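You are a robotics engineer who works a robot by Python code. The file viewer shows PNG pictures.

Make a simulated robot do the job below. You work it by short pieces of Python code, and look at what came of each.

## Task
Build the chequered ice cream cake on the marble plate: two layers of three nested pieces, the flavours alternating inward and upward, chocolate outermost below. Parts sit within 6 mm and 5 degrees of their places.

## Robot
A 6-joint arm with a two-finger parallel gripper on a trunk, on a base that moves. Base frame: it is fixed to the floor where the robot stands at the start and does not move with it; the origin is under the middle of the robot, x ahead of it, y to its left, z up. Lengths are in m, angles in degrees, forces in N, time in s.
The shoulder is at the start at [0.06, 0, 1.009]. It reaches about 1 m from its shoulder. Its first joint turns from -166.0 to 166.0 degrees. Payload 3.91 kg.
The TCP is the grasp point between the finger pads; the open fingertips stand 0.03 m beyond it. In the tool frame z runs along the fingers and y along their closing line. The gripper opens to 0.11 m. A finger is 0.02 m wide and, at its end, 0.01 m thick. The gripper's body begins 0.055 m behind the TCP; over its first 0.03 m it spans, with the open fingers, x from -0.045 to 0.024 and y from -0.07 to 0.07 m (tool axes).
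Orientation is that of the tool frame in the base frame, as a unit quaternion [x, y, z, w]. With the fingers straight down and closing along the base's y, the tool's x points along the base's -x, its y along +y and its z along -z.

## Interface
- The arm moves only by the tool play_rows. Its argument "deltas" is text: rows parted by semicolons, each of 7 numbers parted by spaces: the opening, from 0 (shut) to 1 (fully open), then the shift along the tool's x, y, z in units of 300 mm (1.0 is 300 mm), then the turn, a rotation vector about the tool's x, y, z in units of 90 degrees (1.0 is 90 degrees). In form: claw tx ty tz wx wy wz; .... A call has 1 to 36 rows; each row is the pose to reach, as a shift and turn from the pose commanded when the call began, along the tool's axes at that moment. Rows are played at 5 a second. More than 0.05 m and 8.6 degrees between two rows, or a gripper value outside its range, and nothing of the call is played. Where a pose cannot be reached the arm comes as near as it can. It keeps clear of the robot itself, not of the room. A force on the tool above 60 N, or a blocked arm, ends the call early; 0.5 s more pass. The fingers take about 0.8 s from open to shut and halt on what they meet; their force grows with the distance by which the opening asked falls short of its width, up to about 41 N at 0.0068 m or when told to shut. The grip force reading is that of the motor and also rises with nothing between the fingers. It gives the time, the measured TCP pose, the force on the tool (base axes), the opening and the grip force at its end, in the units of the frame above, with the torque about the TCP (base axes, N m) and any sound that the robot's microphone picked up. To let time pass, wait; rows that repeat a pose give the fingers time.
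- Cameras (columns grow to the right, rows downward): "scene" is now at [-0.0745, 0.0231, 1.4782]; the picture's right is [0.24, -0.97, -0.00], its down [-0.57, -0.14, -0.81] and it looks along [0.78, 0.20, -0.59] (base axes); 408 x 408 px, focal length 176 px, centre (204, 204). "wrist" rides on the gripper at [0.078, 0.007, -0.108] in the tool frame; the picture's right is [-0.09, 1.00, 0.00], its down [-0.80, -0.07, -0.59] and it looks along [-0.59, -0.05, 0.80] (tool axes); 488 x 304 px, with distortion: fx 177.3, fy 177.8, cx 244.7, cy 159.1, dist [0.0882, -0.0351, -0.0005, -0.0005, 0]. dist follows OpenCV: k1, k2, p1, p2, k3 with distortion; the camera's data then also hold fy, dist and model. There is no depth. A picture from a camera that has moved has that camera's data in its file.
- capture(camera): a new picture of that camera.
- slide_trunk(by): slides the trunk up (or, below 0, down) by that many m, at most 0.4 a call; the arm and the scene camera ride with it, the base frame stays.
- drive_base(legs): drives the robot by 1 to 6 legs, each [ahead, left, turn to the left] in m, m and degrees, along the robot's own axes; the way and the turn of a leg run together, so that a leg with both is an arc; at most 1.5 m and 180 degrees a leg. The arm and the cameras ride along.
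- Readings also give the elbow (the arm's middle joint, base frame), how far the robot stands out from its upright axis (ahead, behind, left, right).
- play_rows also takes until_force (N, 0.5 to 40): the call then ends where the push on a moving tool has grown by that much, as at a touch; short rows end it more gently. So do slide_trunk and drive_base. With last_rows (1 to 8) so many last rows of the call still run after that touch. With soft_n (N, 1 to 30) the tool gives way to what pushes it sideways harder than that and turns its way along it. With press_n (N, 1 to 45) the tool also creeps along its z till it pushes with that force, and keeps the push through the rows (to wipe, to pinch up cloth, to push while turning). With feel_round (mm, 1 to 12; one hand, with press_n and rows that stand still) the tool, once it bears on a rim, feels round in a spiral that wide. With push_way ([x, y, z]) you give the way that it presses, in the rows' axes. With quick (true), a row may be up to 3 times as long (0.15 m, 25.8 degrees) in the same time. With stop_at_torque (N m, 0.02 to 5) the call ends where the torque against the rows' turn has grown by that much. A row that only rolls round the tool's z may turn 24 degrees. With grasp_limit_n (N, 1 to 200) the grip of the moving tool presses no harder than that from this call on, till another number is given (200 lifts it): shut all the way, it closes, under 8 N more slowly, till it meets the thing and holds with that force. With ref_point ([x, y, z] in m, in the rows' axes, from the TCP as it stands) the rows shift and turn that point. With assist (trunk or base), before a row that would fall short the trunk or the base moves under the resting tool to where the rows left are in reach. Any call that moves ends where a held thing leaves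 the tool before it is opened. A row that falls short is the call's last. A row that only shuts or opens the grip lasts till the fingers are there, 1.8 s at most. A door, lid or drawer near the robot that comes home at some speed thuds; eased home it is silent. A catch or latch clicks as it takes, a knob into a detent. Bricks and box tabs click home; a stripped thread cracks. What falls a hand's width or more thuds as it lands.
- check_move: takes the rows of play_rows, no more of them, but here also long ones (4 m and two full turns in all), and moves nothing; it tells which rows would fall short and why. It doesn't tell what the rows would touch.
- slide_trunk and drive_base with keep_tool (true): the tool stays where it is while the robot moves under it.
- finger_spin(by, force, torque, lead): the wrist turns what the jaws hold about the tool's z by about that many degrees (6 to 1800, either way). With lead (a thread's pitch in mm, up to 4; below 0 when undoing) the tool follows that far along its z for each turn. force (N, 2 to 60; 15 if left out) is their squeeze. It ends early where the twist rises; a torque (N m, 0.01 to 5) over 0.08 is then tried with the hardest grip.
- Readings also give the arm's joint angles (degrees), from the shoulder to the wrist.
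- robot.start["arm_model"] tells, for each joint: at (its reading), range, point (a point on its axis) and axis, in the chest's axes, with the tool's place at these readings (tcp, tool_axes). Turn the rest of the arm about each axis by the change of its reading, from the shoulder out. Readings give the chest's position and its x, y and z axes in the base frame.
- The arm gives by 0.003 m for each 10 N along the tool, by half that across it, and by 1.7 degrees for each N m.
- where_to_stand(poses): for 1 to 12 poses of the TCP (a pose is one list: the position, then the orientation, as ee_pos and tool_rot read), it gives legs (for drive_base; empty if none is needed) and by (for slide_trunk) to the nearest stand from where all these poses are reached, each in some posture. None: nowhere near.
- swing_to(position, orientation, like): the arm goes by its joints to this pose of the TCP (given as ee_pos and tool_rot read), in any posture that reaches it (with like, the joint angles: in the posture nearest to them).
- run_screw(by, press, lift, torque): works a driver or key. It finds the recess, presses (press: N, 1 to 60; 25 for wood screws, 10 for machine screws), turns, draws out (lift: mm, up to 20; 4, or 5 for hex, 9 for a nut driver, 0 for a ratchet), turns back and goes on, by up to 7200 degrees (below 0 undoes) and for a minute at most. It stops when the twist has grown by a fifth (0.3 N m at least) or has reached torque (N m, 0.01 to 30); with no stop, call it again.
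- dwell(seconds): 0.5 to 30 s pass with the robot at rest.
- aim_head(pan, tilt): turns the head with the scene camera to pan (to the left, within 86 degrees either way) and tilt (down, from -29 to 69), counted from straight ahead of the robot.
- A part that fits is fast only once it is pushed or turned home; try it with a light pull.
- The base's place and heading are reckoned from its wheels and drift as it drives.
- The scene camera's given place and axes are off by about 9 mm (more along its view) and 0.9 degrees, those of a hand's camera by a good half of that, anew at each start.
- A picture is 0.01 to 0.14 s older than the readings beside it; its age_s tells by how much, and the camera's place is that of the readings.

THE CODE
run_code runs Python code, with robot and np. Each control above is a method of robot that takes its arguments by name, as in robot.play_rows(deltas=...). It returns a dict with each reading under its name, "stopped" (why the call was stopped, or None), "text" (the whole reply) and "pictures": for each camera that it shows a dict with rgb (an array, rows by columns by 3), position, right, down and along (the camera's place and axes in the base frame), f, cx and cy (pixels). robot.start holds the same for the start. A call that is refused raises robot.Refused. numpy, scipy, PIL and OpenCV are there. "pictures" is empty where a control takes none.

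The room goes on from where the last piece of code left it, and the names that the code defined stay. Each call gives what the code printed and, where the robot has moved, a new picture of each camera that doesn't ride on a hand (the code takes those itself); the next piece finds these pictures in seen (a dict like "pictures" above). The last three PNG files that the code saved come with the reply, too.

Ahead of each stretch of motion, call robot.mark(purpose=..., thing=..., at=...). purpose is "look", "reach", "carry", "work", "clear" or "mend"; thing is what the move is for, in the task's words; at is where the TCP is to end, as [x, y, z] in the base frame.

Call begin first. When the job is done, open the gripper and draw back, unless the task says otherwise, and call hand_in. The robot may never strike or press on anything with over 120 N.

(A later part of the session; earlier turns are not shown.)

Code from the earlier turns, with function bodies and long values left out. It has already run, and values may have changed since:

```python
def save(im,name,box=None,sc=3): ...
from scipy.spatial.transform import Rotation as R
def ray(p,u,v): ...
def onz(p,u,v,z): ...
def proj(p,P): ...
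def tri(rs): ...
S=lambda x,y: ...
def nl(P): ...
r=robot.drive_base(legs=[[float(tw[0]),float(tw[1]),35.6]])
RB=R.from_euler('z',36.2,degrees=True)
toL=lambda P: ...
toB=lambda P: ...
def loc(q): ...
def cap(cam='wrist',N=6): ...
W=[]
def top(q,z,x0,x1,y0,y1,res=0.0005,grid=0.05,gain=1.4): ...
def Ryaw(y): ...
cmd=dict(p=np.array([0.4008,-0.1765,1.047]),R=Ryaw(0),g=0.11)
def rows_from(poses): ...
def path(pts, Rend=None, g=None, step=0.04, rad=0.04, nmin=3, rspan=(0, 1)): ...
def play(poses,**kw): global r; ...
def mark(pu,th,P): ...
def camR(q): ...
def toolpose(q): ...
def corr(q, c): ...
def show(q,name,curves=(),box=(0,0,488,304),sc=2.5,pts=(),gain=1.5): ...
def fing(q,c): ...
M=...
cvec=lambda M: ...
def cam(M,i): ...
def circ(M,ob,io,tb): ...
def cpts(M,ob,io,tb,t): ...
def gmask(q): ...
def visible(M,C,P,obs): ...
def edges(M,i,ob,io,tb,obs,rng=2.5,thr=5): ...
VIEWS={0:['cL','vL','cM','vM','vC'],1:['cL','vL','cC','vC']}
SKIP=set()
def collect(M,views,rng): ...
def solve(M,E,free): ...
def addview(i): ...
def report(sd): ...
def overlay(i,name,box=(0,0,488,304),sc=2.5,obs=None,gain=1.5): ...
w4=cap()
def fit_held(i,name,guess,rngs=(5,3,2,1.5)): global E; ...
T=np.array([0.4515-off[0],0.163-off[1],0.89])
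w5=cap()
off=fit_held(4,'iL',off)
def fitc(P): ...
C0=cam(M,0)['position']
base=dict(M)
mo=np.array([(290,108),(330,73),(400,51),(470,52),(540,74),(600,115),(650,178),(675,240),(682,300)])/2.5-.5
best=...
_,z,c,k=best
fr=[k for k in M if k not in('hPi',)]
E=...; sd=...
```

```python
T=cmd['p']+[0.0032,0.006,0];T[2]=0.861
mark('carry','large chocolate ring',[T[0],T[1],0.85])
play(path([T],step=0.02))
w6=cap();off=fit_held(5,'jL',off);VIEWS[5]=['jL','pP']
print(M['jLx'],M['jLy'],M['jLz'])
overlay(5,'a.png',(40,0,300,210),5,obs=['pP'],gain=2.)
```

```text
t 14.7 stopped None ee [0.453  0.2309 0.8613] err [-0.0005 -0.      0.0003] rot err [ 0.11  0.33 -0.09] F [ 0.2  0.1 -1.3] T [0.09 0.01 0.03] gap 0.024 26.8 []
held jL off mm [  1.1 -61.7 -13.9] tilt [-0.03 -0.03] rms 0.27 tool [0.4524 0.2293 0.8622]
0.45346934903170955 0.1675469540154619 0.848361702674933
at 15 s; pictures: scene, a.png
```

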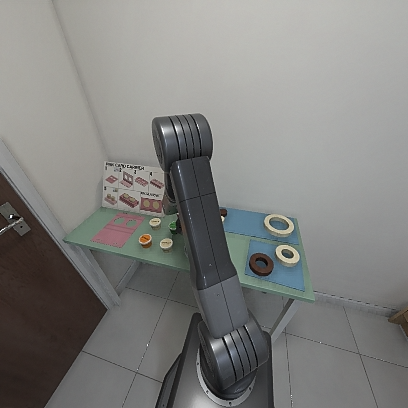

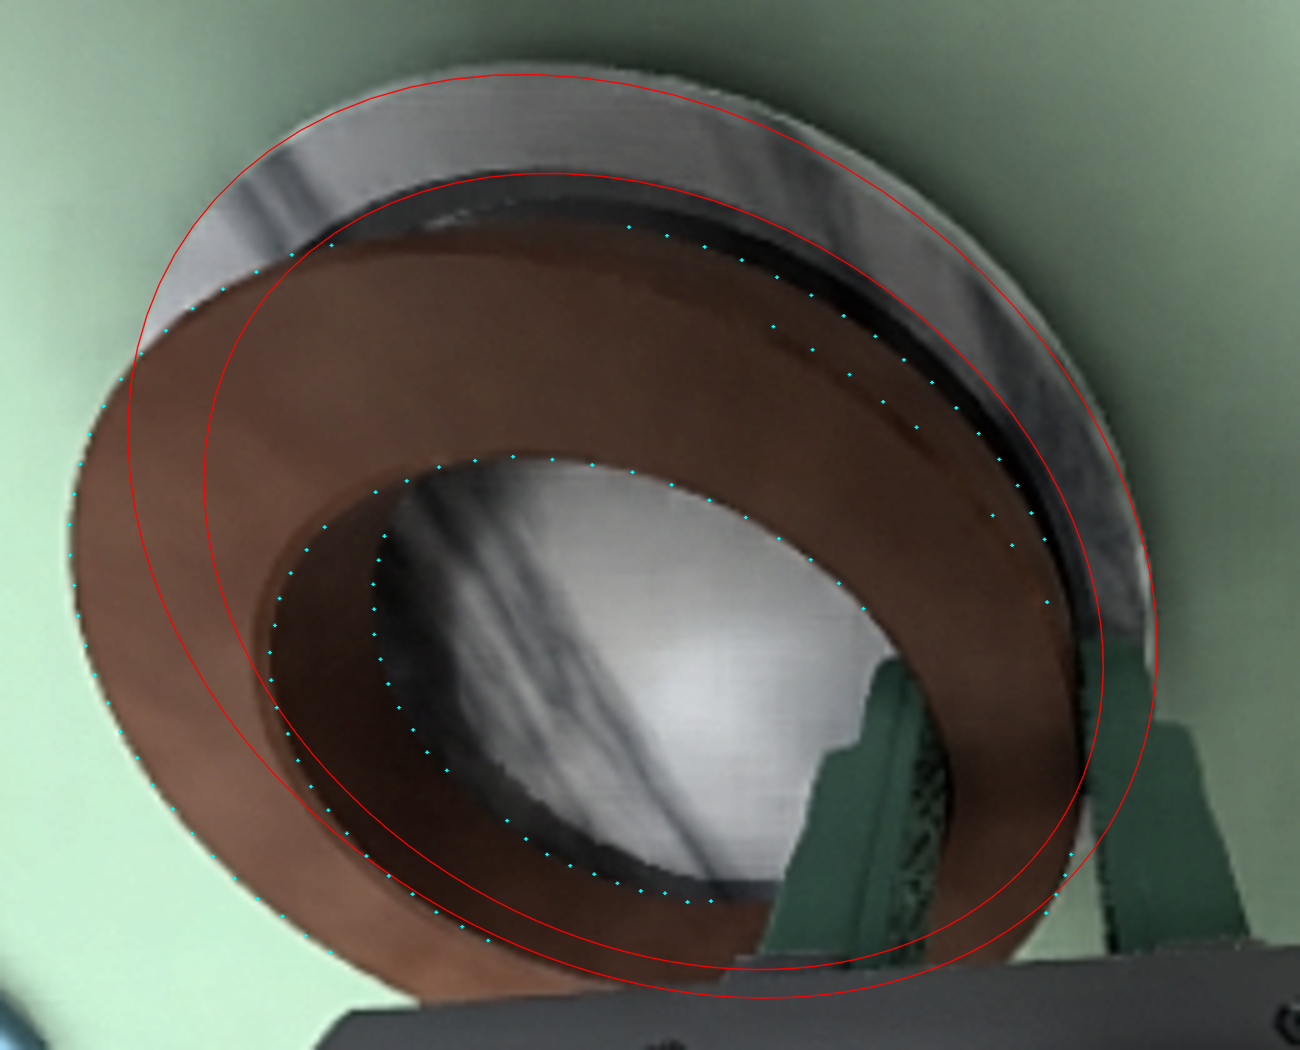

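```python
def down(z,dxy=(0,0),st=0.003,f=4):
    P=cmd['p'].copy();N=max(2,int(np.ceil((P[2]-z)/st)))
    return play([(np.array([P[0]+dxy[0],P[1]+dxy[1],P[2]+(z-P[2])*k/N]),cmd['R'],cmd['g']) for k in range(1,N+1)],until_force=f)
down(0.843,(-0.0004,0.0002),st=0.0025)
w7=cap();off=fit_held(6,'kL',off)
print(M['kLx'],M['kLy'],M['kLz'])
overlay(6,'a.png',(40,0,300,210),5,obs=['pP'],gain=2.)
```

```text
t 16.7 stopped stopped in row 8: the force on the tool changed by as much as was asked; the commanded pose now lies on the row's line, as far along as the tool got ee [0.4546 0.232  0.8478] err [0.0014 0.0009 0.0048] rot err [ 0.11  0.33 -0.09] F [-0.1  0.3 -1.5] T [ 0.06 -0.03  0.02] gap 0.024 27.1 []
clock: 16.7
ee_pos: [0.6762, 0.368, 0.8478]
tool_rot: [-0.31, 0.951, 0.0, -0.003]
force: [-0.3, 0.2, -1.5]
wrist_torque: [0.07, 0.01, 0.02]
finger_gap: 0.024
grip_force: 27.1
joint angles: [-38.6, 42.4, 0.0, 96.8, 0.1, 40.9, 38.6]
elbow: [0.5608, 0.1932, 1.3586]
joints allow a turn about the tool's z of: [130.0, -210.0]
trunk travel left (down, up): [-0.424, 0.116]
robot x, y, heading: [0.4473, -0.0885, 36.2]
stands out: [0.504, 0.28, 0.341, 0.28]
chest position: [0.4473, -0.0845, 1.0086]
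chest axes: [[0.8073, 0.5902, -0.001], [-0.5902, 0.8072, -0.0011], [0.0002, 0.0014, 1.0]]
head pan, tilt: [14.0, 36.3]
stopped in row 8: the force on the tool changed by as much as was asked; the commanded pose now lies on the row's line, as far along as the tool got
held kL off mm [  1.1 -61.7 -13.2] tilt [-0.01 -0.19] rms 0.26 tool [0.4544 0.2302 0.8502]
0.45548551685179983 0.16847813983430726 0.8370069841645783
at 17 s; pictures: scene, a.png
```

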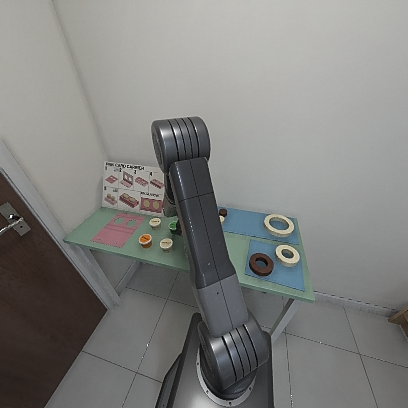

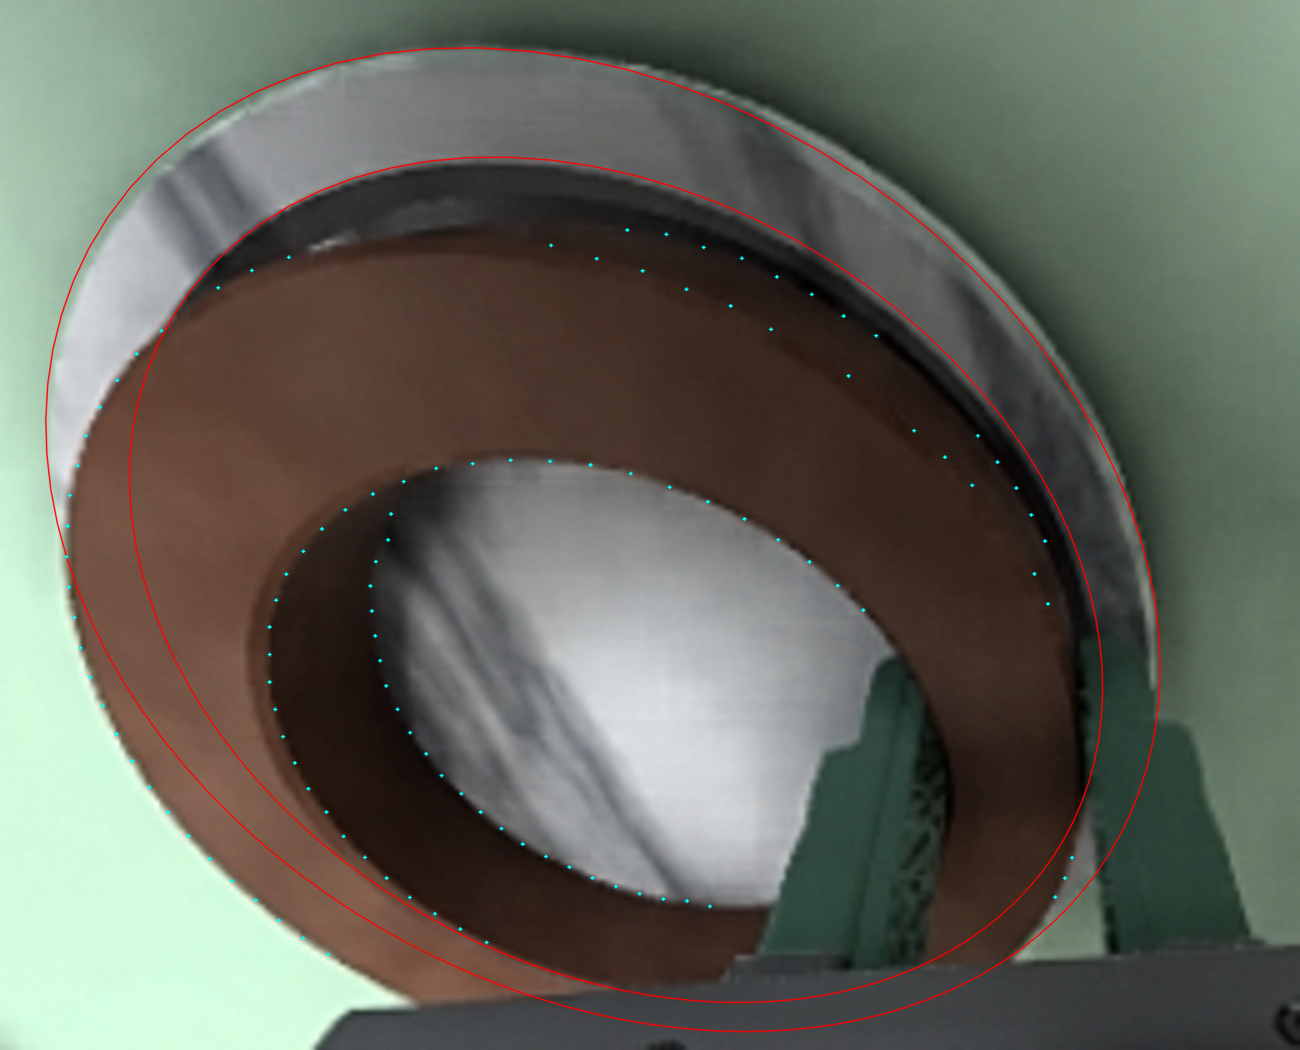

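```python
cmd['p']=np.array([0.4531,0.2311,0.849])
def play(poses,**kw):
    global r
    r=robot.play_rows(deltas=rows_from(poses),**kw)
    cmd.update(p=np.array(poses[-1][0]),R=poses[-1][1],g=poses[-1][2])
    ee=toL(r['ee_pos']);Rm=RB.inv()*R.from_quat(r['tool_rot'])
    print('t',r['clock'],'stopped',r['stopped'],'ee',ee,'err',ee-cmd['p'],'rot err',np.degrees((Rm*cmd['R'].inv()).as_rotvec()).round(2),'F',RB.inv().apply(r['force']).round(1),'T',RB.inv().apply(r['wrist_torque']).round(2),'gap',r['finger_gap'],r['grip_force'],[x for x in r['text'].split('\n') if 'sound' in x or 'hear' in x])
    if r['stopped']: cmd['p'][2]=ee[2]
    return r
def withg(ps,f): return [(P,Rr,f(k,P)) for k,(P,Rr,g) in enumerate(ps)]
P=cmd['p'].copy()
mark('clear','large chocolate ring',P+[0,0,0.05])
play([(P,cmd['R'],0.042)])
T=np.array([0.488,-0.2062,0.905])
mark('reach','middle vanilla ring',[T[0],T[1],0.854])
ps=path([P+[0,0,0.085],T+[0,0.03,0.03],T],step=0.04)
play(withg(ps,lambda k,P:float(np.interp(k,[3,9],[0.042,0.11]))))
w8=cap();addview(7);VIEWS[7]=['vM','cM','vL']
def refit(new=()):
    global E
    fr=[k for k in M if k not in('hPi',) and (k[0]=='w' and int(k[1:].split('_')[0]) in VIEWS or k[0]!='w' and (len(k)!=3 or k[0] in 'R' or k=='hPo' or any(k[:2] in v for v in VIEWS.values())))]
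    for rng in(3,1.5):
        E=collect(M,VIEWS,rng);sd,rms=solve(M,E,fr)
    print(rms);report(sd)
refit();overlay(7,'a.png',obs=['vM','cM']);print(toolpose(w8)[0],[M['w7_%d'%j] for j in range(3)])
```

```text
t 17.5 stopped None ee [0.4545 0.2327 0.8481] err [ 0.0014  0.0016 -0.0009] rot err [-0.    0.36 -0.09] F [ 0.4 -1.   0.7] T [ 0.01  0.03 -0.04] gap 0.0417 0.0 []
t 21.9 stopped None ee [ 0.4875 -0.2075  0.9034] err [-0.0005 -0.0013 -0.0016] rot err [-0.04  0.25 -0.09] F [-0.   0.1 -0.6] T [-0.02  0.   -0.02] gap 0.1099 0.0 []
0.25178772863862076
c0 -0.6(0.5)  c1 0.2(0.3)  c2 1.7(0.8)  c3 -7.5(1.2)  c4 2.4(1.5)  c5 -1.6(1.8)  zt 832.0(0.9)  h 24.9(0.1)  RLo 73.9(0.2)  RLi 50.3(0.1)  RMo 48.8(0.1)  RMi 25.4(0.1)  RCo 24.1(0.1)  cLx 692.9(0.6)  cLy -20.5(0.4)  vLx 680.7(0.7)  vLy -186.1(0.7)  cMx 414.9(0.6)  cMy -97.0(0.5)  vMx 488.0(0.6)  vMy -207.1(0.5)  cCx 712.4(0.7)  cCy 115.2(0.5)  vCx 644.0(0.6)  vCy 121.5(0.5)  pPx 453.4(0.6)  pPy 167.4(0.5)  pPz 815.8(0.9)  RPo 88.5(0.2)  RPi 78.2(0.2)  hPo 18.0(0.4)  hLx 677.9(0.6)  hLy -9.6(0.4)  hLz 895.8(0.9)  hLa -1.8(3.3)  hLb -2.3(3.4)  iLx 451.0(0.6)  iLy 161.3(0.5)  iLz 875.3(1.0)  iLa -1.5(3.7)  iLb -4.3(3.6)  jLx 454.1(0.6)  jLy 167.6(0.6)  jLz 848.1(1.0)  jLa -2.0(3.9)  jLb 1.2(4.0)
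[ 0.488  -0.2085  0.9026] [np.float64(-0.0003112359468105829), np.float64(0.00030805419391522756), np.float64(0.0009368591038359894)]
at 22 s; pictures: scene, a.png
```

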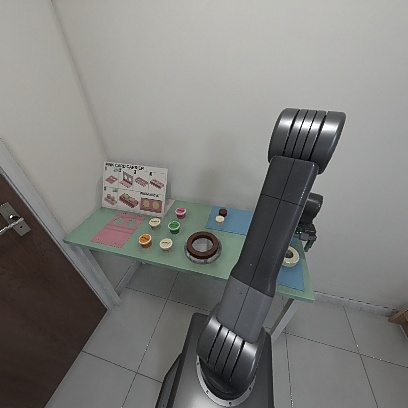

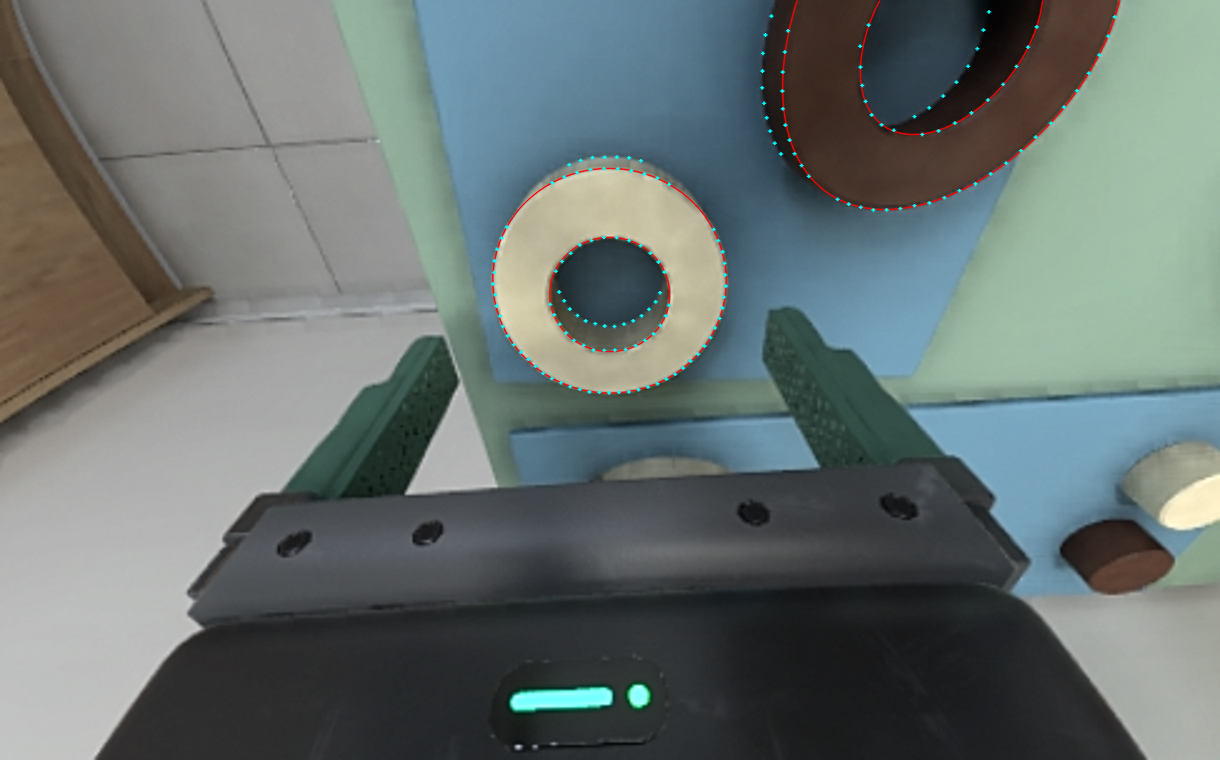

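```python
T=np.array([0.4883,-0.2052,0.8535])
play(path([T],step=0.02))
w9=cap();off=fit_held(8,'hM',[0,0,-0.021])
overlay(8,'a.png',obs=['hM'])
```

```text
t 23.2 stopped None ee [ 0.4882 -0.2045  0.8543] err [-0.0001  0.0007  0.0008] rot err [-0.04  0.25 -0.09] F [-0.6 -0.  -0.4] T [ 0.01 -0.01 -0.02] gap 0.1099 0.0 []
held hM off mm [  1.3  -2.9 -22.3] tilt [0.03 0.02] rms 0.27 tool [ 0.4867 -0.2045  0.8546]
at 23 s; pictures: scene, a.png
```

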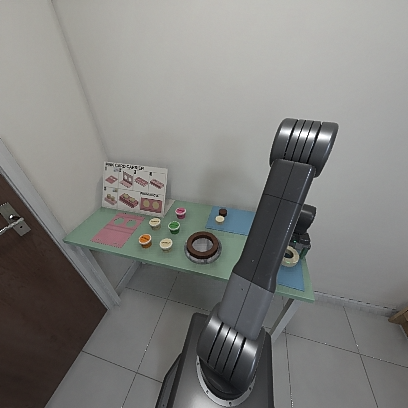

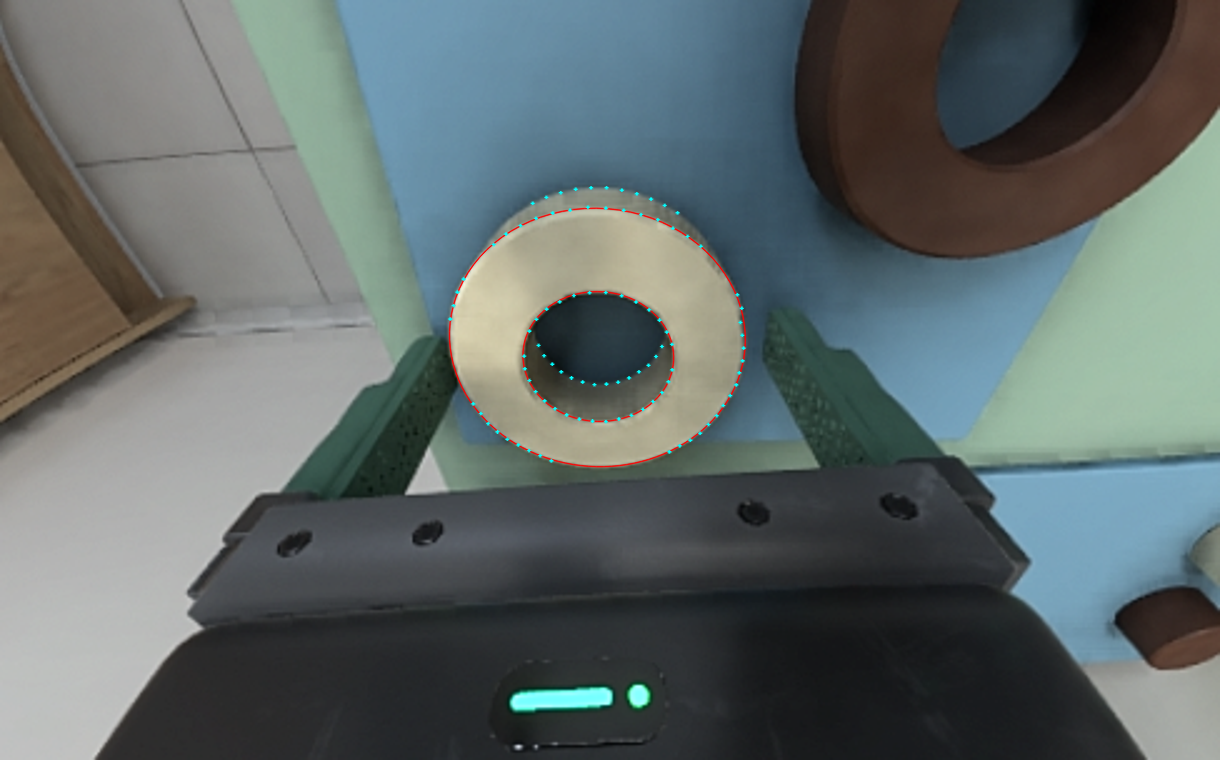

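```python
T=cmd['p']+[0.0006,-0.0023,-0.001]
play([(T,cmd['R'],0.106),(T,cmd['R'],0.0),(T,cmd['R'],0.0)],grasp_limit_n=20)
CK=np.array([0.455,0.169])
mark('carry','middle vanilla ring',[CK[0],CK[1],0.867])
if 0.093<r['finger_gap']<0.1:
    G_=np.array([CK[0],CK[1],0.895])
    play(path([T+[0,0,0.065],G_+[0,-0.01,0.025],G_],step=0.04,rad=0.035))
    w10=cap();off=fit_held(9,'iM',[0,0,-0.021])
    def fit_tgt(i,name,g,occ,rngs=(5,3,2,1.5),free='xyz'):
        global E
        M.update({name+'x':g[0],name+'y':g[1],name+'z':g[2]})
        if 'a' in free: M.update({name+'a':0.,name+'b':0.})
        for rng in rngs:
            E=[e for e in collect(M,{i:[name]+occ},rng) if e[1]==name];sd,rms=solve(M,E,[name+k for k in free])
        c=np.array([M[name+k] for k in 'xyz']);print(name,c,'rms',round(rms,2),np.degrees([M.get(name+'a',0),M.get(name+'b',0)]).round(2));return c
    for i in range(60):SKIP.add((i,'aL','ob'))
    c=fit_tgt(9,'aL',[0.455,0.1685,0.836],['iM'])
    print('delta mm',(c-[M['iMx'],M['iMy'],M['iMz']])*1000)
    overlay(9,'a.png',(130,20,350,200),5,obs=['aL','iM','pP'])
```

```text
t 24.6 stopped None ee [ 0.4889 -0.2057  0.8527] err [-0.      0.0018  0.0002] rot err [ 0.18  0.18 -0.09] F [ 0.9  0.6 -0.1] T [-0.    0.01  0.02] gap 0.0974 19.8 []
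t 28.7 stopped None ee [0.4555 0.1685 0.8948] err [ 0.0005 -0.0005 -0.0002] rot err [ 0.18  0.18 -0.09] F [ 0.4 -0.1  0. ] T [-0.    0.01  0.01] gap 0.0974 19.5 []
held iM off mm [  0.6  -0.2 -20.3] tilt [0.15 0.52] rms 0.24 tool [0.4555 0.1663 0.8946]
aL [0.4544 0.1678 0.8371] rms 0.4 [0. 0.]
delta mm [ -1.653    1.6636 -37.2359]
at 29 s; pictures: scene, a.png
```

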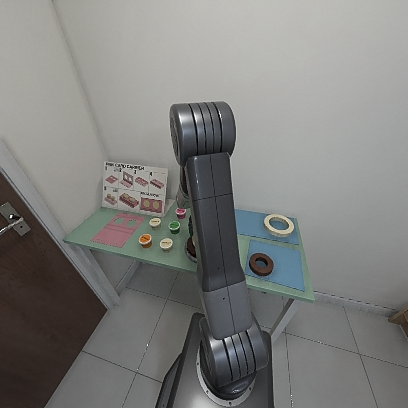

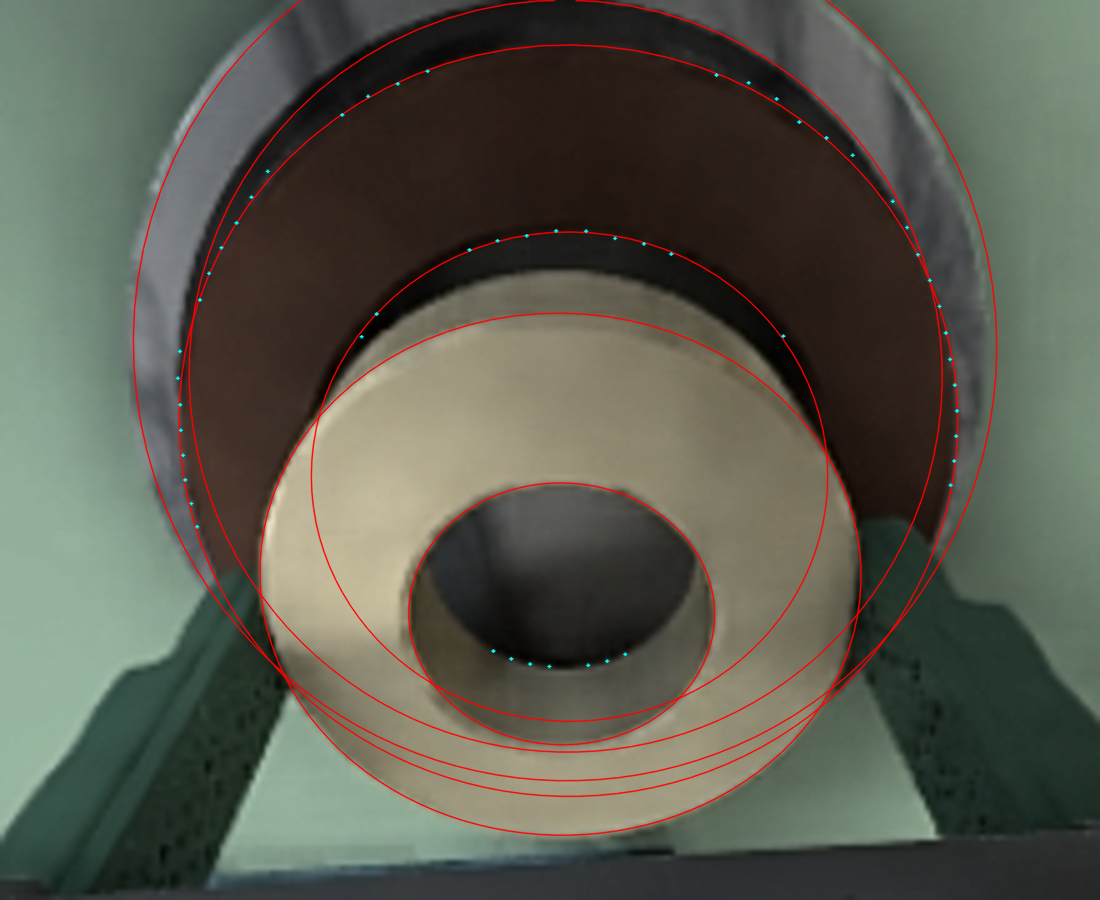

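```python
for i in range(60):SKIP.add((i,'aL','ib'))
c=fit_tgt(9,'aL',[0.455,0.1685,0.836],['iM'],rngs=(3,2,1.5))
d=c-[M['iMx'],M['iMy'],M['iMz']];print(d*1000)
T=cmd['p']+[np.clip(d[0],-.002,0),np.clip(d[1],0,0.0015),-0.009]
play(path([T],step=0.02,nmin=2))
w11=cap();off=fit_held(10,'iM',off,rngs=(2,1.5))
c=fit_tgt(10,'aL',c,['iM'],rngs=(3,2,1.5))
d=c-[M['iMx'],M['iMy'],M['iMz']];print(d*1000)
overlay(10,'a.png',(130,10,350,200),5,obs=['aL','iM'],gain=2.5)
```

```text
aL [0.4544 0.1678 0.8366] rms 0.39 [0. 0.]
[ -1.6841   1.6564 -37.6828]
t 29.4 stopped None ee [0.4552 0.1706 0.8847] err [ 0.0019  0.0001 -0.0013] rot err [ 0.07  0.22 -0.09] F [-1.1 -0.2 -1.4] T [0.   0.02 0.  ] gap 0.0974 19.8 []
held iM off mm [  0.5  -0.2 -20.1] tilt [0.04 0.62] rms 0.25 tool [0.4563 0.1694 0.8848]
aL [0.4547 0.1693 0.8353] rms 0.41 [0. 0.]
[ -2.0796   0.0908 -29.4834]
at 29 s; pictures: scene, a.png
```

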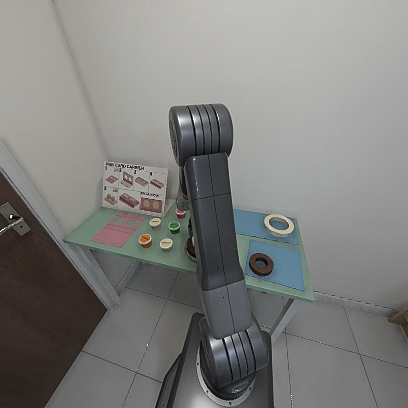

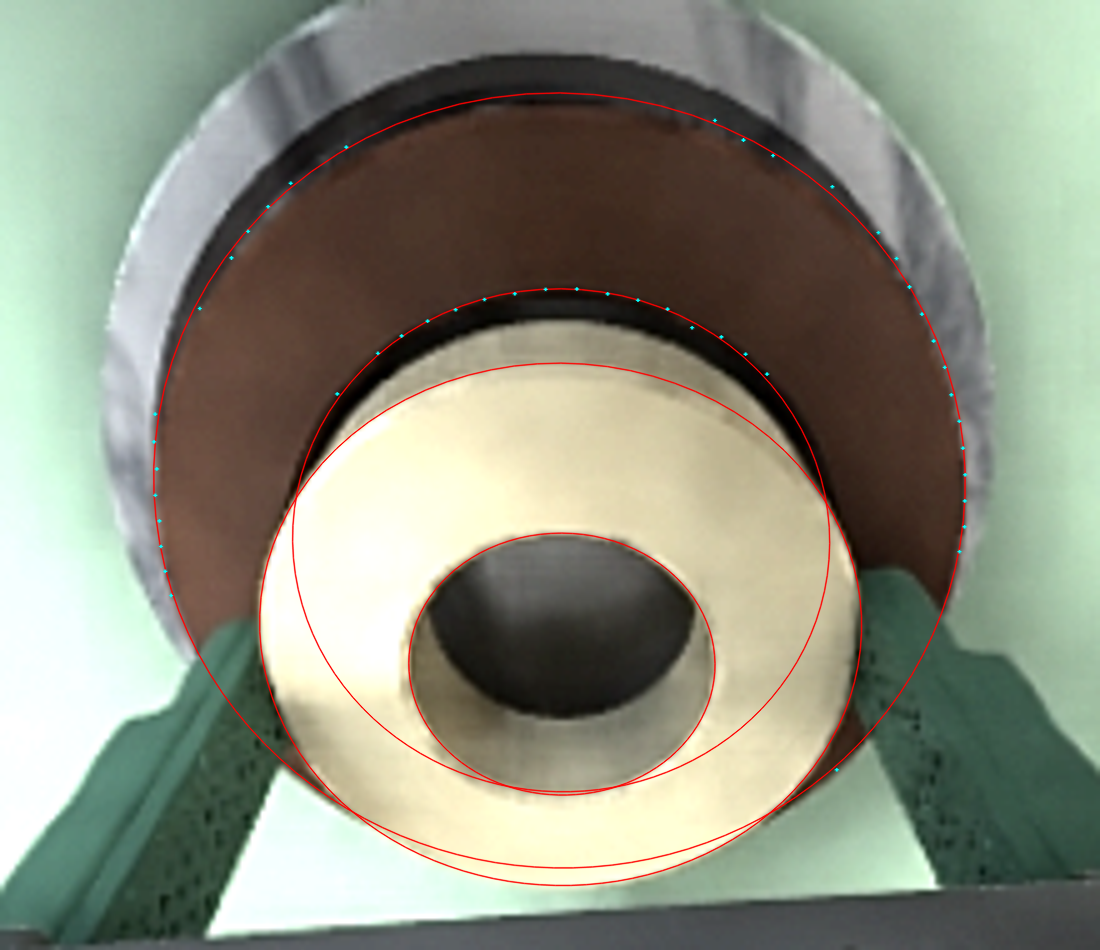

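```python
down(0.8665,(-0.0014,0),st=0.0025,f=5)
w12=cap();off=fit_held(11,'iM',off,rngs=(3,2,1.5))
c=fit_tgt(11,'aL',c,['iM'],rngs=(3,2,1.5))
d=c-[M['iMx'],M['iMy'],M['iMz']];print(d*1000)
overlay(11,'a.png',(130,10,350,200),5,obs=['aL','iM'],gain=2.)
```

```text
t 31.5 stopped stopped in row 8: the force on the tool changed by as much as was asked; the commanded pose now lies on the row's line, as far along as the tool got ee [0.4525 0.1692 0.8709] err [ 0.0006 -0.0013  0.0044] rot err [ 0.07  0.22 -0.09] F [-0.  -0.2 -1.2] T [-0.02 -0.03 -0.03] gap 0.0974 19.2 []
held iM off mm [  0.9  -0.3 -20.8] tilt [ 0.1  -0.41] rms 0.31 tool [0.4533 0.1696 0.8704]
aL [0.4553 0.1687 0.8354] rms 0.32 [0. 0.]
[  1.2248  -0.6695 -14.1476]
at 32 s; pictures: scene, a.png
```

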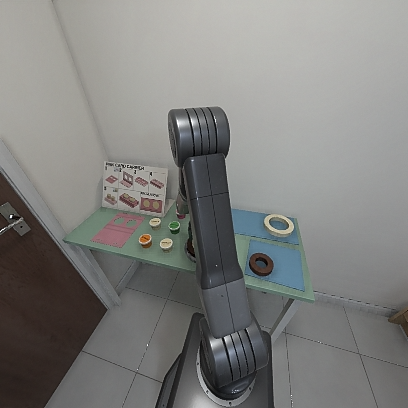

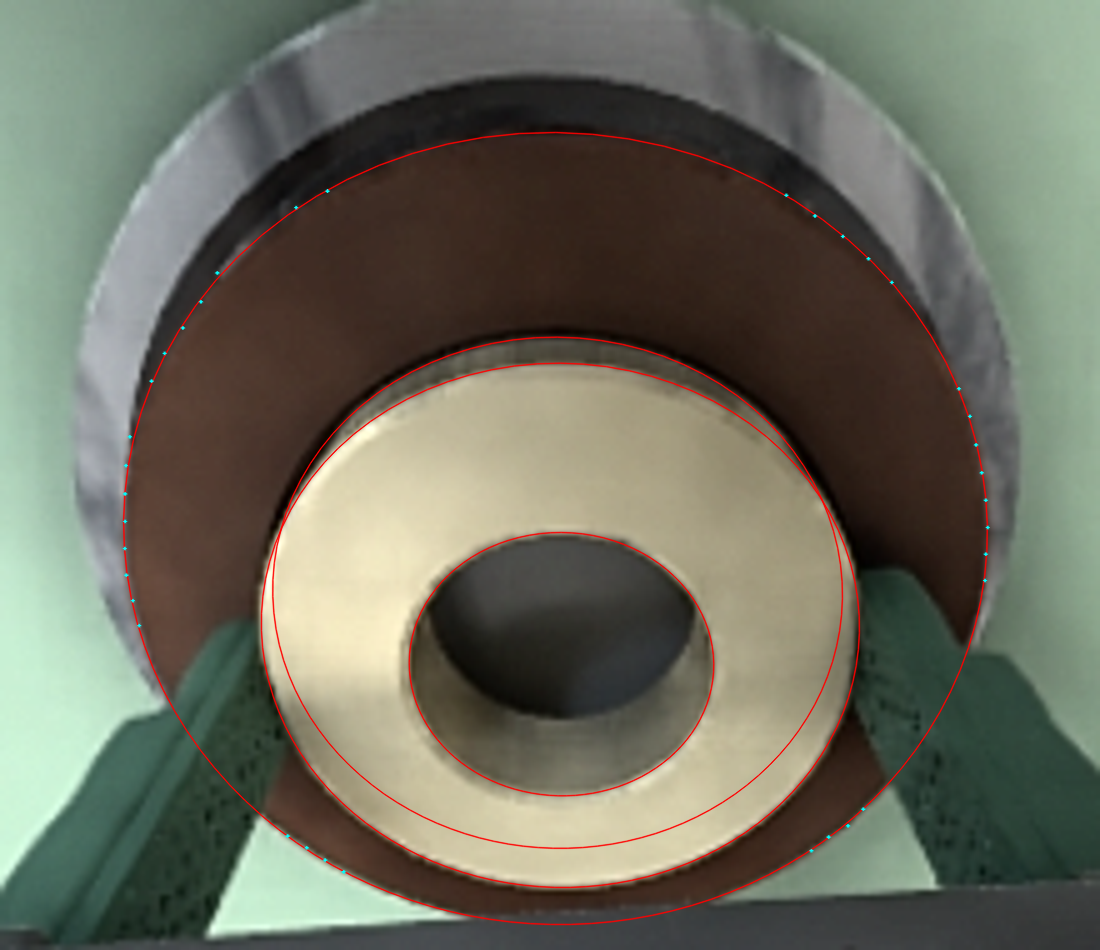

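```python
down(0.8662,(0.0008,-0.0004),st=0.0016,f=6)
w13=cap();off=fit_held(12,'iM',off,rngs=(3,2,1.5))
c=fit_tgt(12,'aL',c,['iM'],rngs=(3,2,1.5))
d=c-[M['iMx'],M['iMy'],M['iMz']];print(d*1000)
show(w13,'a.png',[],(130,10,350,200),5,gain=2.)
```

```text
t 32.6 stopped stopped in row 3: the force on the tool changed by as much as was asked; the commanded pose now lies on the row's line, as far along as the tool got ee [0.4524 0.1694 0.871 ] err [-0.0003 -0.0007  0.0048] rot err [ 0.07  0.22 -0.09] F [ 0.5 -0.2 -0.7] T [-0.03  0.01  0.03] gap 0.0974 19.6 []
held iM off mm [  0.8  -0.3 -20.5] tilt [ 0.1  -0.13] rms 0.29 tool [0.4532 0.1699 0.8704]
aL [0.4554 0.1685 0.8356] rms 0.32 [0. 0.]
[  1.4423  -1.0392 -14.2781]
at 33 s; pictures: scene, a.png
```

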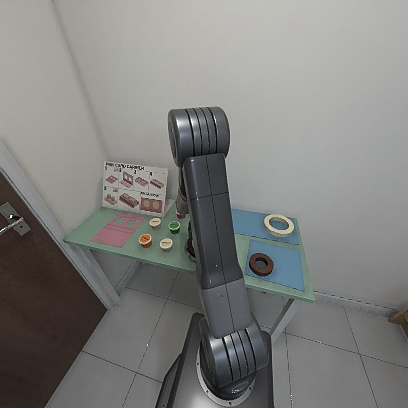

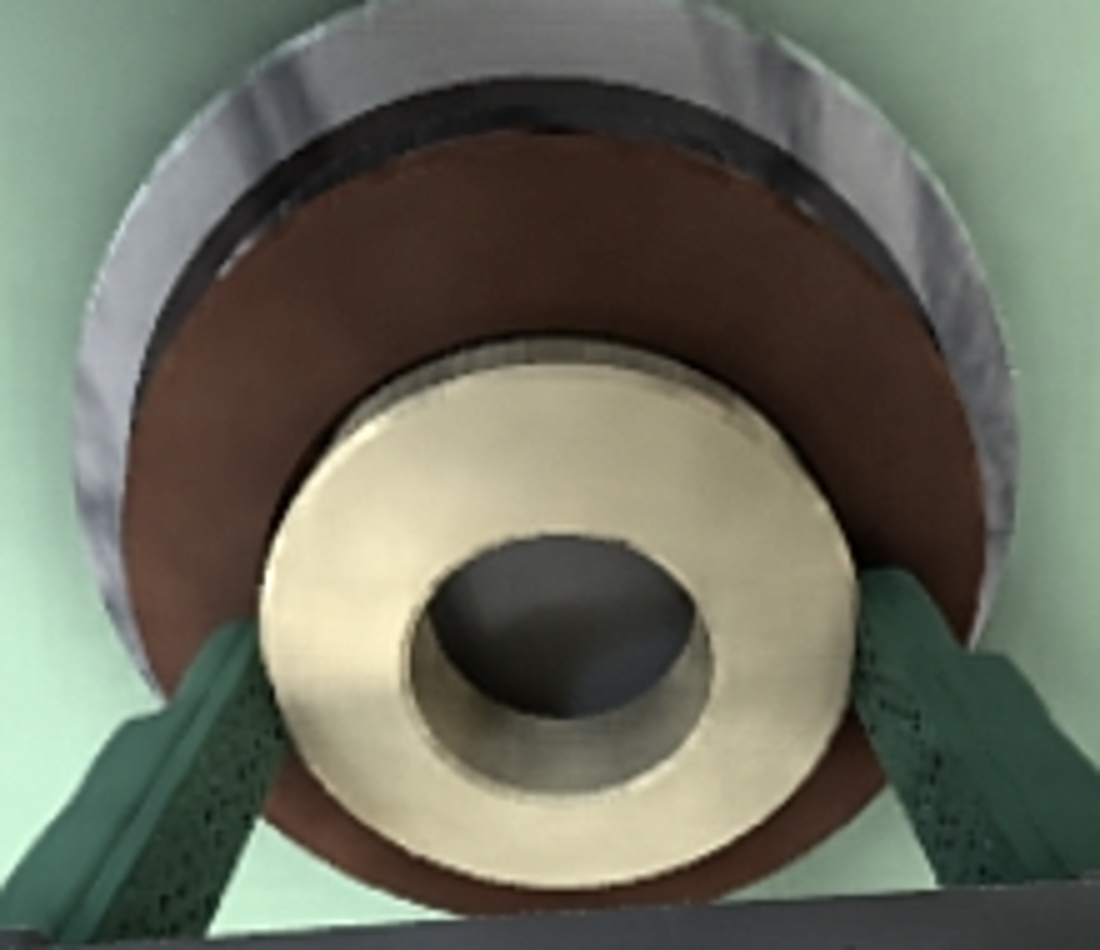

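```python
P=cmd['p'].copy()
mark('clear','middle vanilla ring',P+[0,0,0.04])
play([(P,cmd['R'],0.106)])
w14=cap();off2=fit_held(13,'iM',off+[0.001,0,-0.014],rngs=(5,3,2,1.5))
c=fit_tgt(13,'aL',c,['iM'],rngs=(3,2,1.5))
d=c-[M['iMx'],M['iMy'],M['iMz']];print(d*1000)
show(w14,'a.png',[],(130,10,350,200),5,gain=2.)
```

```text
t 33.4 stopped None ee [0.4524 0.1689 0.8709] err [-0.0003 -0.0012 -0.0001] rot err [ 0.07  0.22 -0.09] F [ 0.4 -0.2  2.1] T [-0.01 -0.06 -0.01] gap 0.1064 0.0 []
held iM off mm [  0.5  -0.2 -33.4] tilt [0.08 0.03] rms 0.28 tool [0.4532 0.1693 0.8703]
aL [0.4557 0.1689 0.8336] rms 0.44 [0. 0.]
[ 1.9981 -0.1774 -3.3153]
at 33 s; pictures: scene, a.png
```

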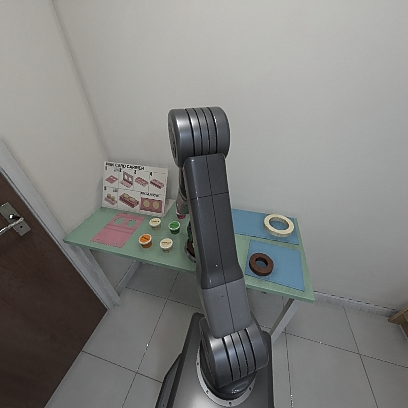

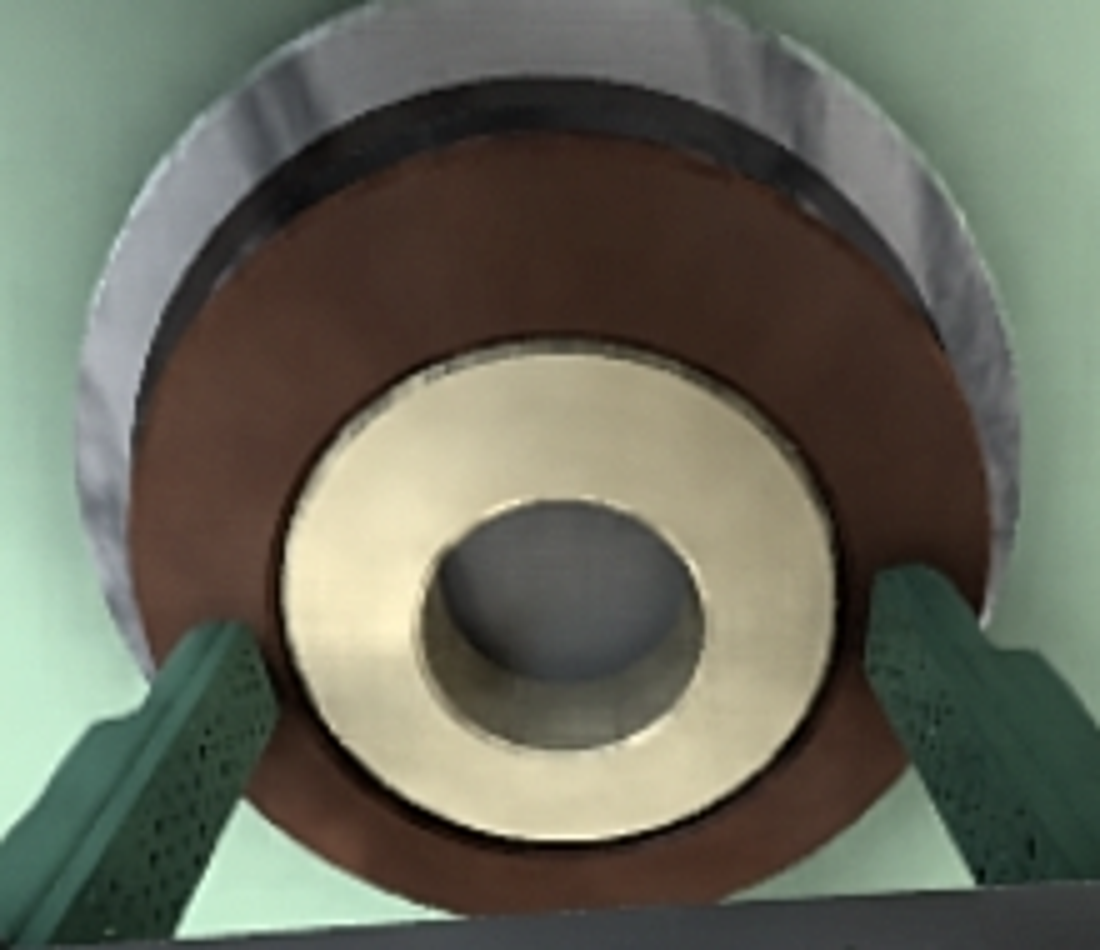

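```python
P=cmd['p'].copy();T=np.array([0.7128,0.116,0.8555])
mark('reach','chocolate core',T)
ps=path([P+[0,0,0.06],T+[0,0,0.075],T],step=0.04)
play(withg(ps,lambda k,P:float(np.interp(k,[2,7],[0.106,0.068]))))
w15=cap();off=fit_held(14,'hC',[0,0,-0.024])
c=fit_tgt(14,'aC',[.7124,.1152,.832],[],rngs=(3,2,1.5),free='xy');print((c-toolpose(w15)[0])*1000)
overlay(14,'a.png',obs=['aC','vC'])
```

```text
t 36.4 stopped None ee [0.7117 0.1146 0.8539] err [-0.0011 -0.0014 -0.0016] rot err [ 0.03  0.47 -0.09] F [-0.6  0.3 -0.1] T [-0.01  0.01 -0.01] gap 0.0684 0.1 []
held hC off mm [  0.4   1.4 -23.4] tilt [ 0.1 -0.2] rms 0.31 tool [0.7138 0.1136 0.8551]
aC [0.7141 0.115  0.832 ] rms 0.33 [0. 0.]
[  0.2974   1.3849 -23.1287]
at 36 s; pictures: scene, a.png
```

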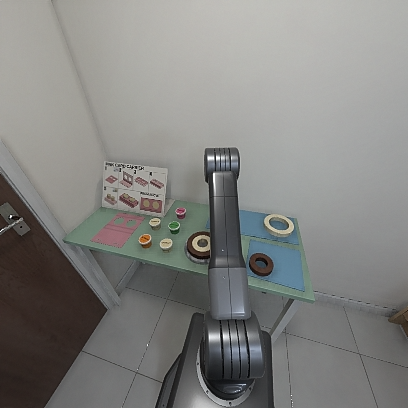

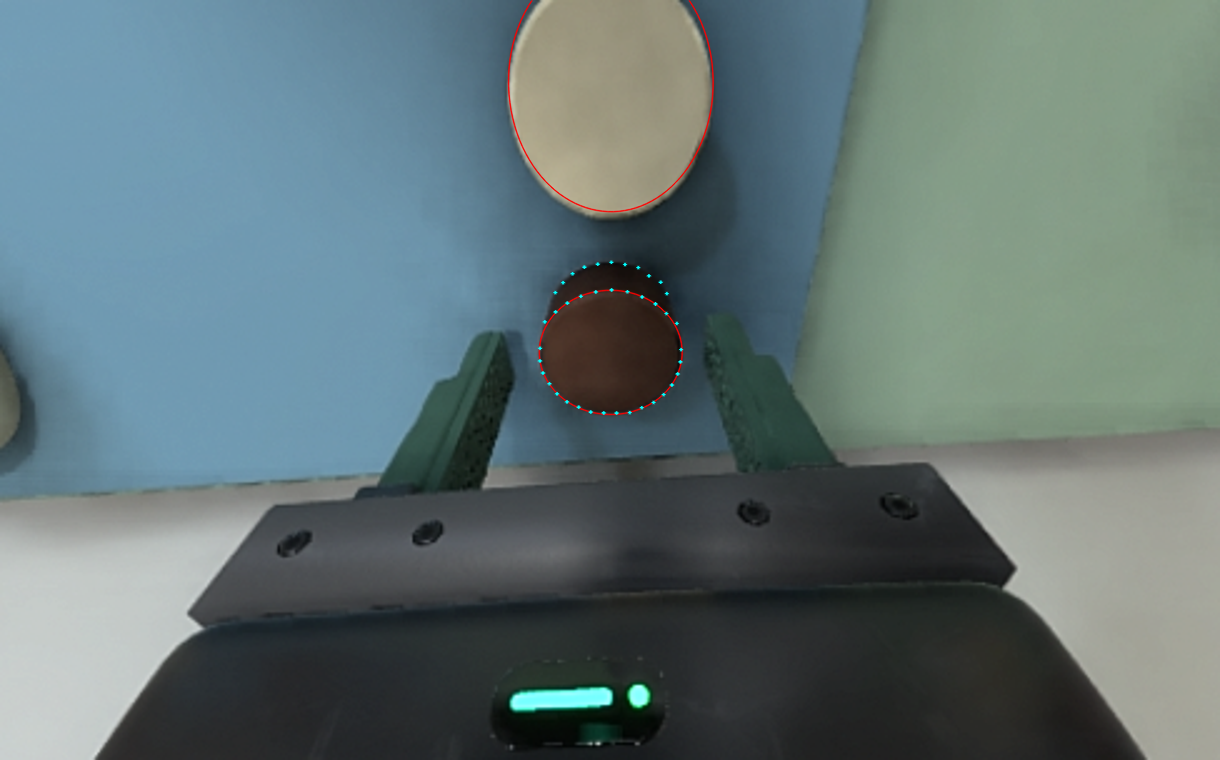

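```python
T=cmd['p']+[0,0.0008,0]
play([(T,cmd['R'],0.058),(T,cmd['R'],0.0),(T,cmd['R'],0.0)],grasp_limit_n=14)
CK=np.array([0.4530,0.1695])
mark('carry','chocolate core',[CK[0],CK[1],0.872])
if 0.044<r['finger_gap']<0.051:
    G_=np.array([CK[0],CK[1],0.892])
    play(path([T+[0,0,0.065],G_+[0.005,0,0.03],G_],step=0.04,rad=0.03))
    w16=cap();off=fit_held(15,'iC',off)
    for i in range(80):SKIP.update({(i,'aM','ob'),(i,'aM','ib')})
    c=fit_tgt(15,'aM',[0.4537,0.169,0.836],['iC'])
    d=c-[M['iCx'],M['iCy'],M['iCz']];print('delta mm',d*1000)
    c2=fit_tgt(15,'aL',[0.455,0.169,0.836],['iC'],rngs=(3,2,1.5))
    overlay(15,'a.png',(130,10,350,200),5,obs=['aL','aM','iC'])
```

```text
t 38.7 stopped None ee [0.7128 0.1153 0.8538] err [-0.     -0.0015 -0.0017] rot err [-0.14 -0.07 -0.09] F [0.9 0.6 1.1] T [-0.01 -0.01 -0.01] gap 0.0467 11.4 []
t 41.5 stopped None ee [0.4553 0.1703 0.8901] err [ 0.0023  0.0008 -0.0019] rot err [-0.11  0.04 -0.09] F [ 1.  -0.3 -0.6] T [0.   0.   0.04] gap 0.0467 12.2 []
held iC off mm [ -6.3   0.5 -10.1] tilt [-0.84  9.39] rms 0.42 tool [0.4539 0.1693 0.8904]
aM [0.452  0.1689 0.8374] rms 0.35 [0. 0.]
delta mm [  4.4661  -0.8843 -42.8119]
aL [0.4541 0.1687 0.8354] rms 0.34 [0. 0.]
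at 42 s; pictures: scene, a.png
```

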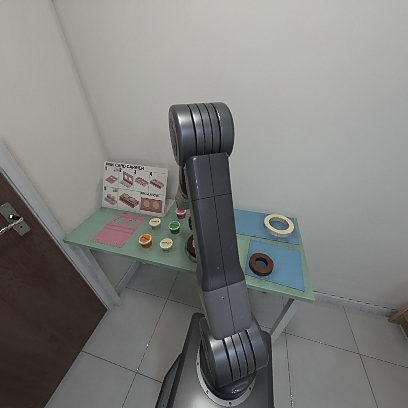

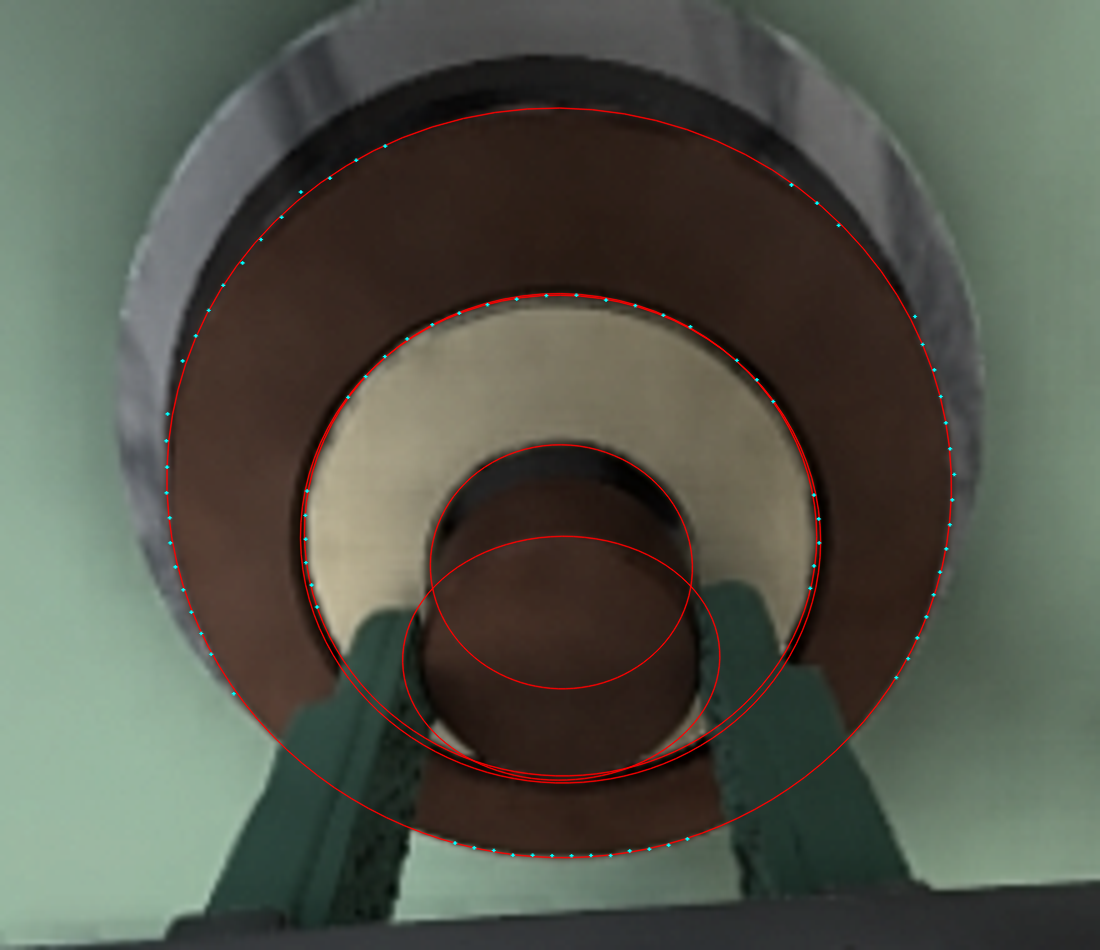

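```python
def chk(i,name,off,tg,fn='a.png',box=(190,80,300,180),gain=3.):
    P,Rt=toolpose(W[i]);g=P+off
    M.update({name+'x':g[0],name+'y':g[1],name+'z':g[2],name+'a':0.,name+'b':0.})
    t=np.linspace(0,2*np.pi,100);q=cam(M,i)
    show(W[i],fn,[proj(q,cpts(M,tg,io,'t',t)) for io in 'io'],box,9,pts=[proj(q,cpts(M,name,'o',tb,t[::3])) for tb in 'tb'],gain=gain)
    d=np.array([M[tg+k] for k in 'xyz'])-g;print('delta',d*1000);return d
off=np.array([0.0004,0,-0.0234]);d=chk(15,'iC',off,'aM')
```

```text
delta [ -2.2569  -0.3727 -29.5346]
at 42 s; pictures: a.png
```

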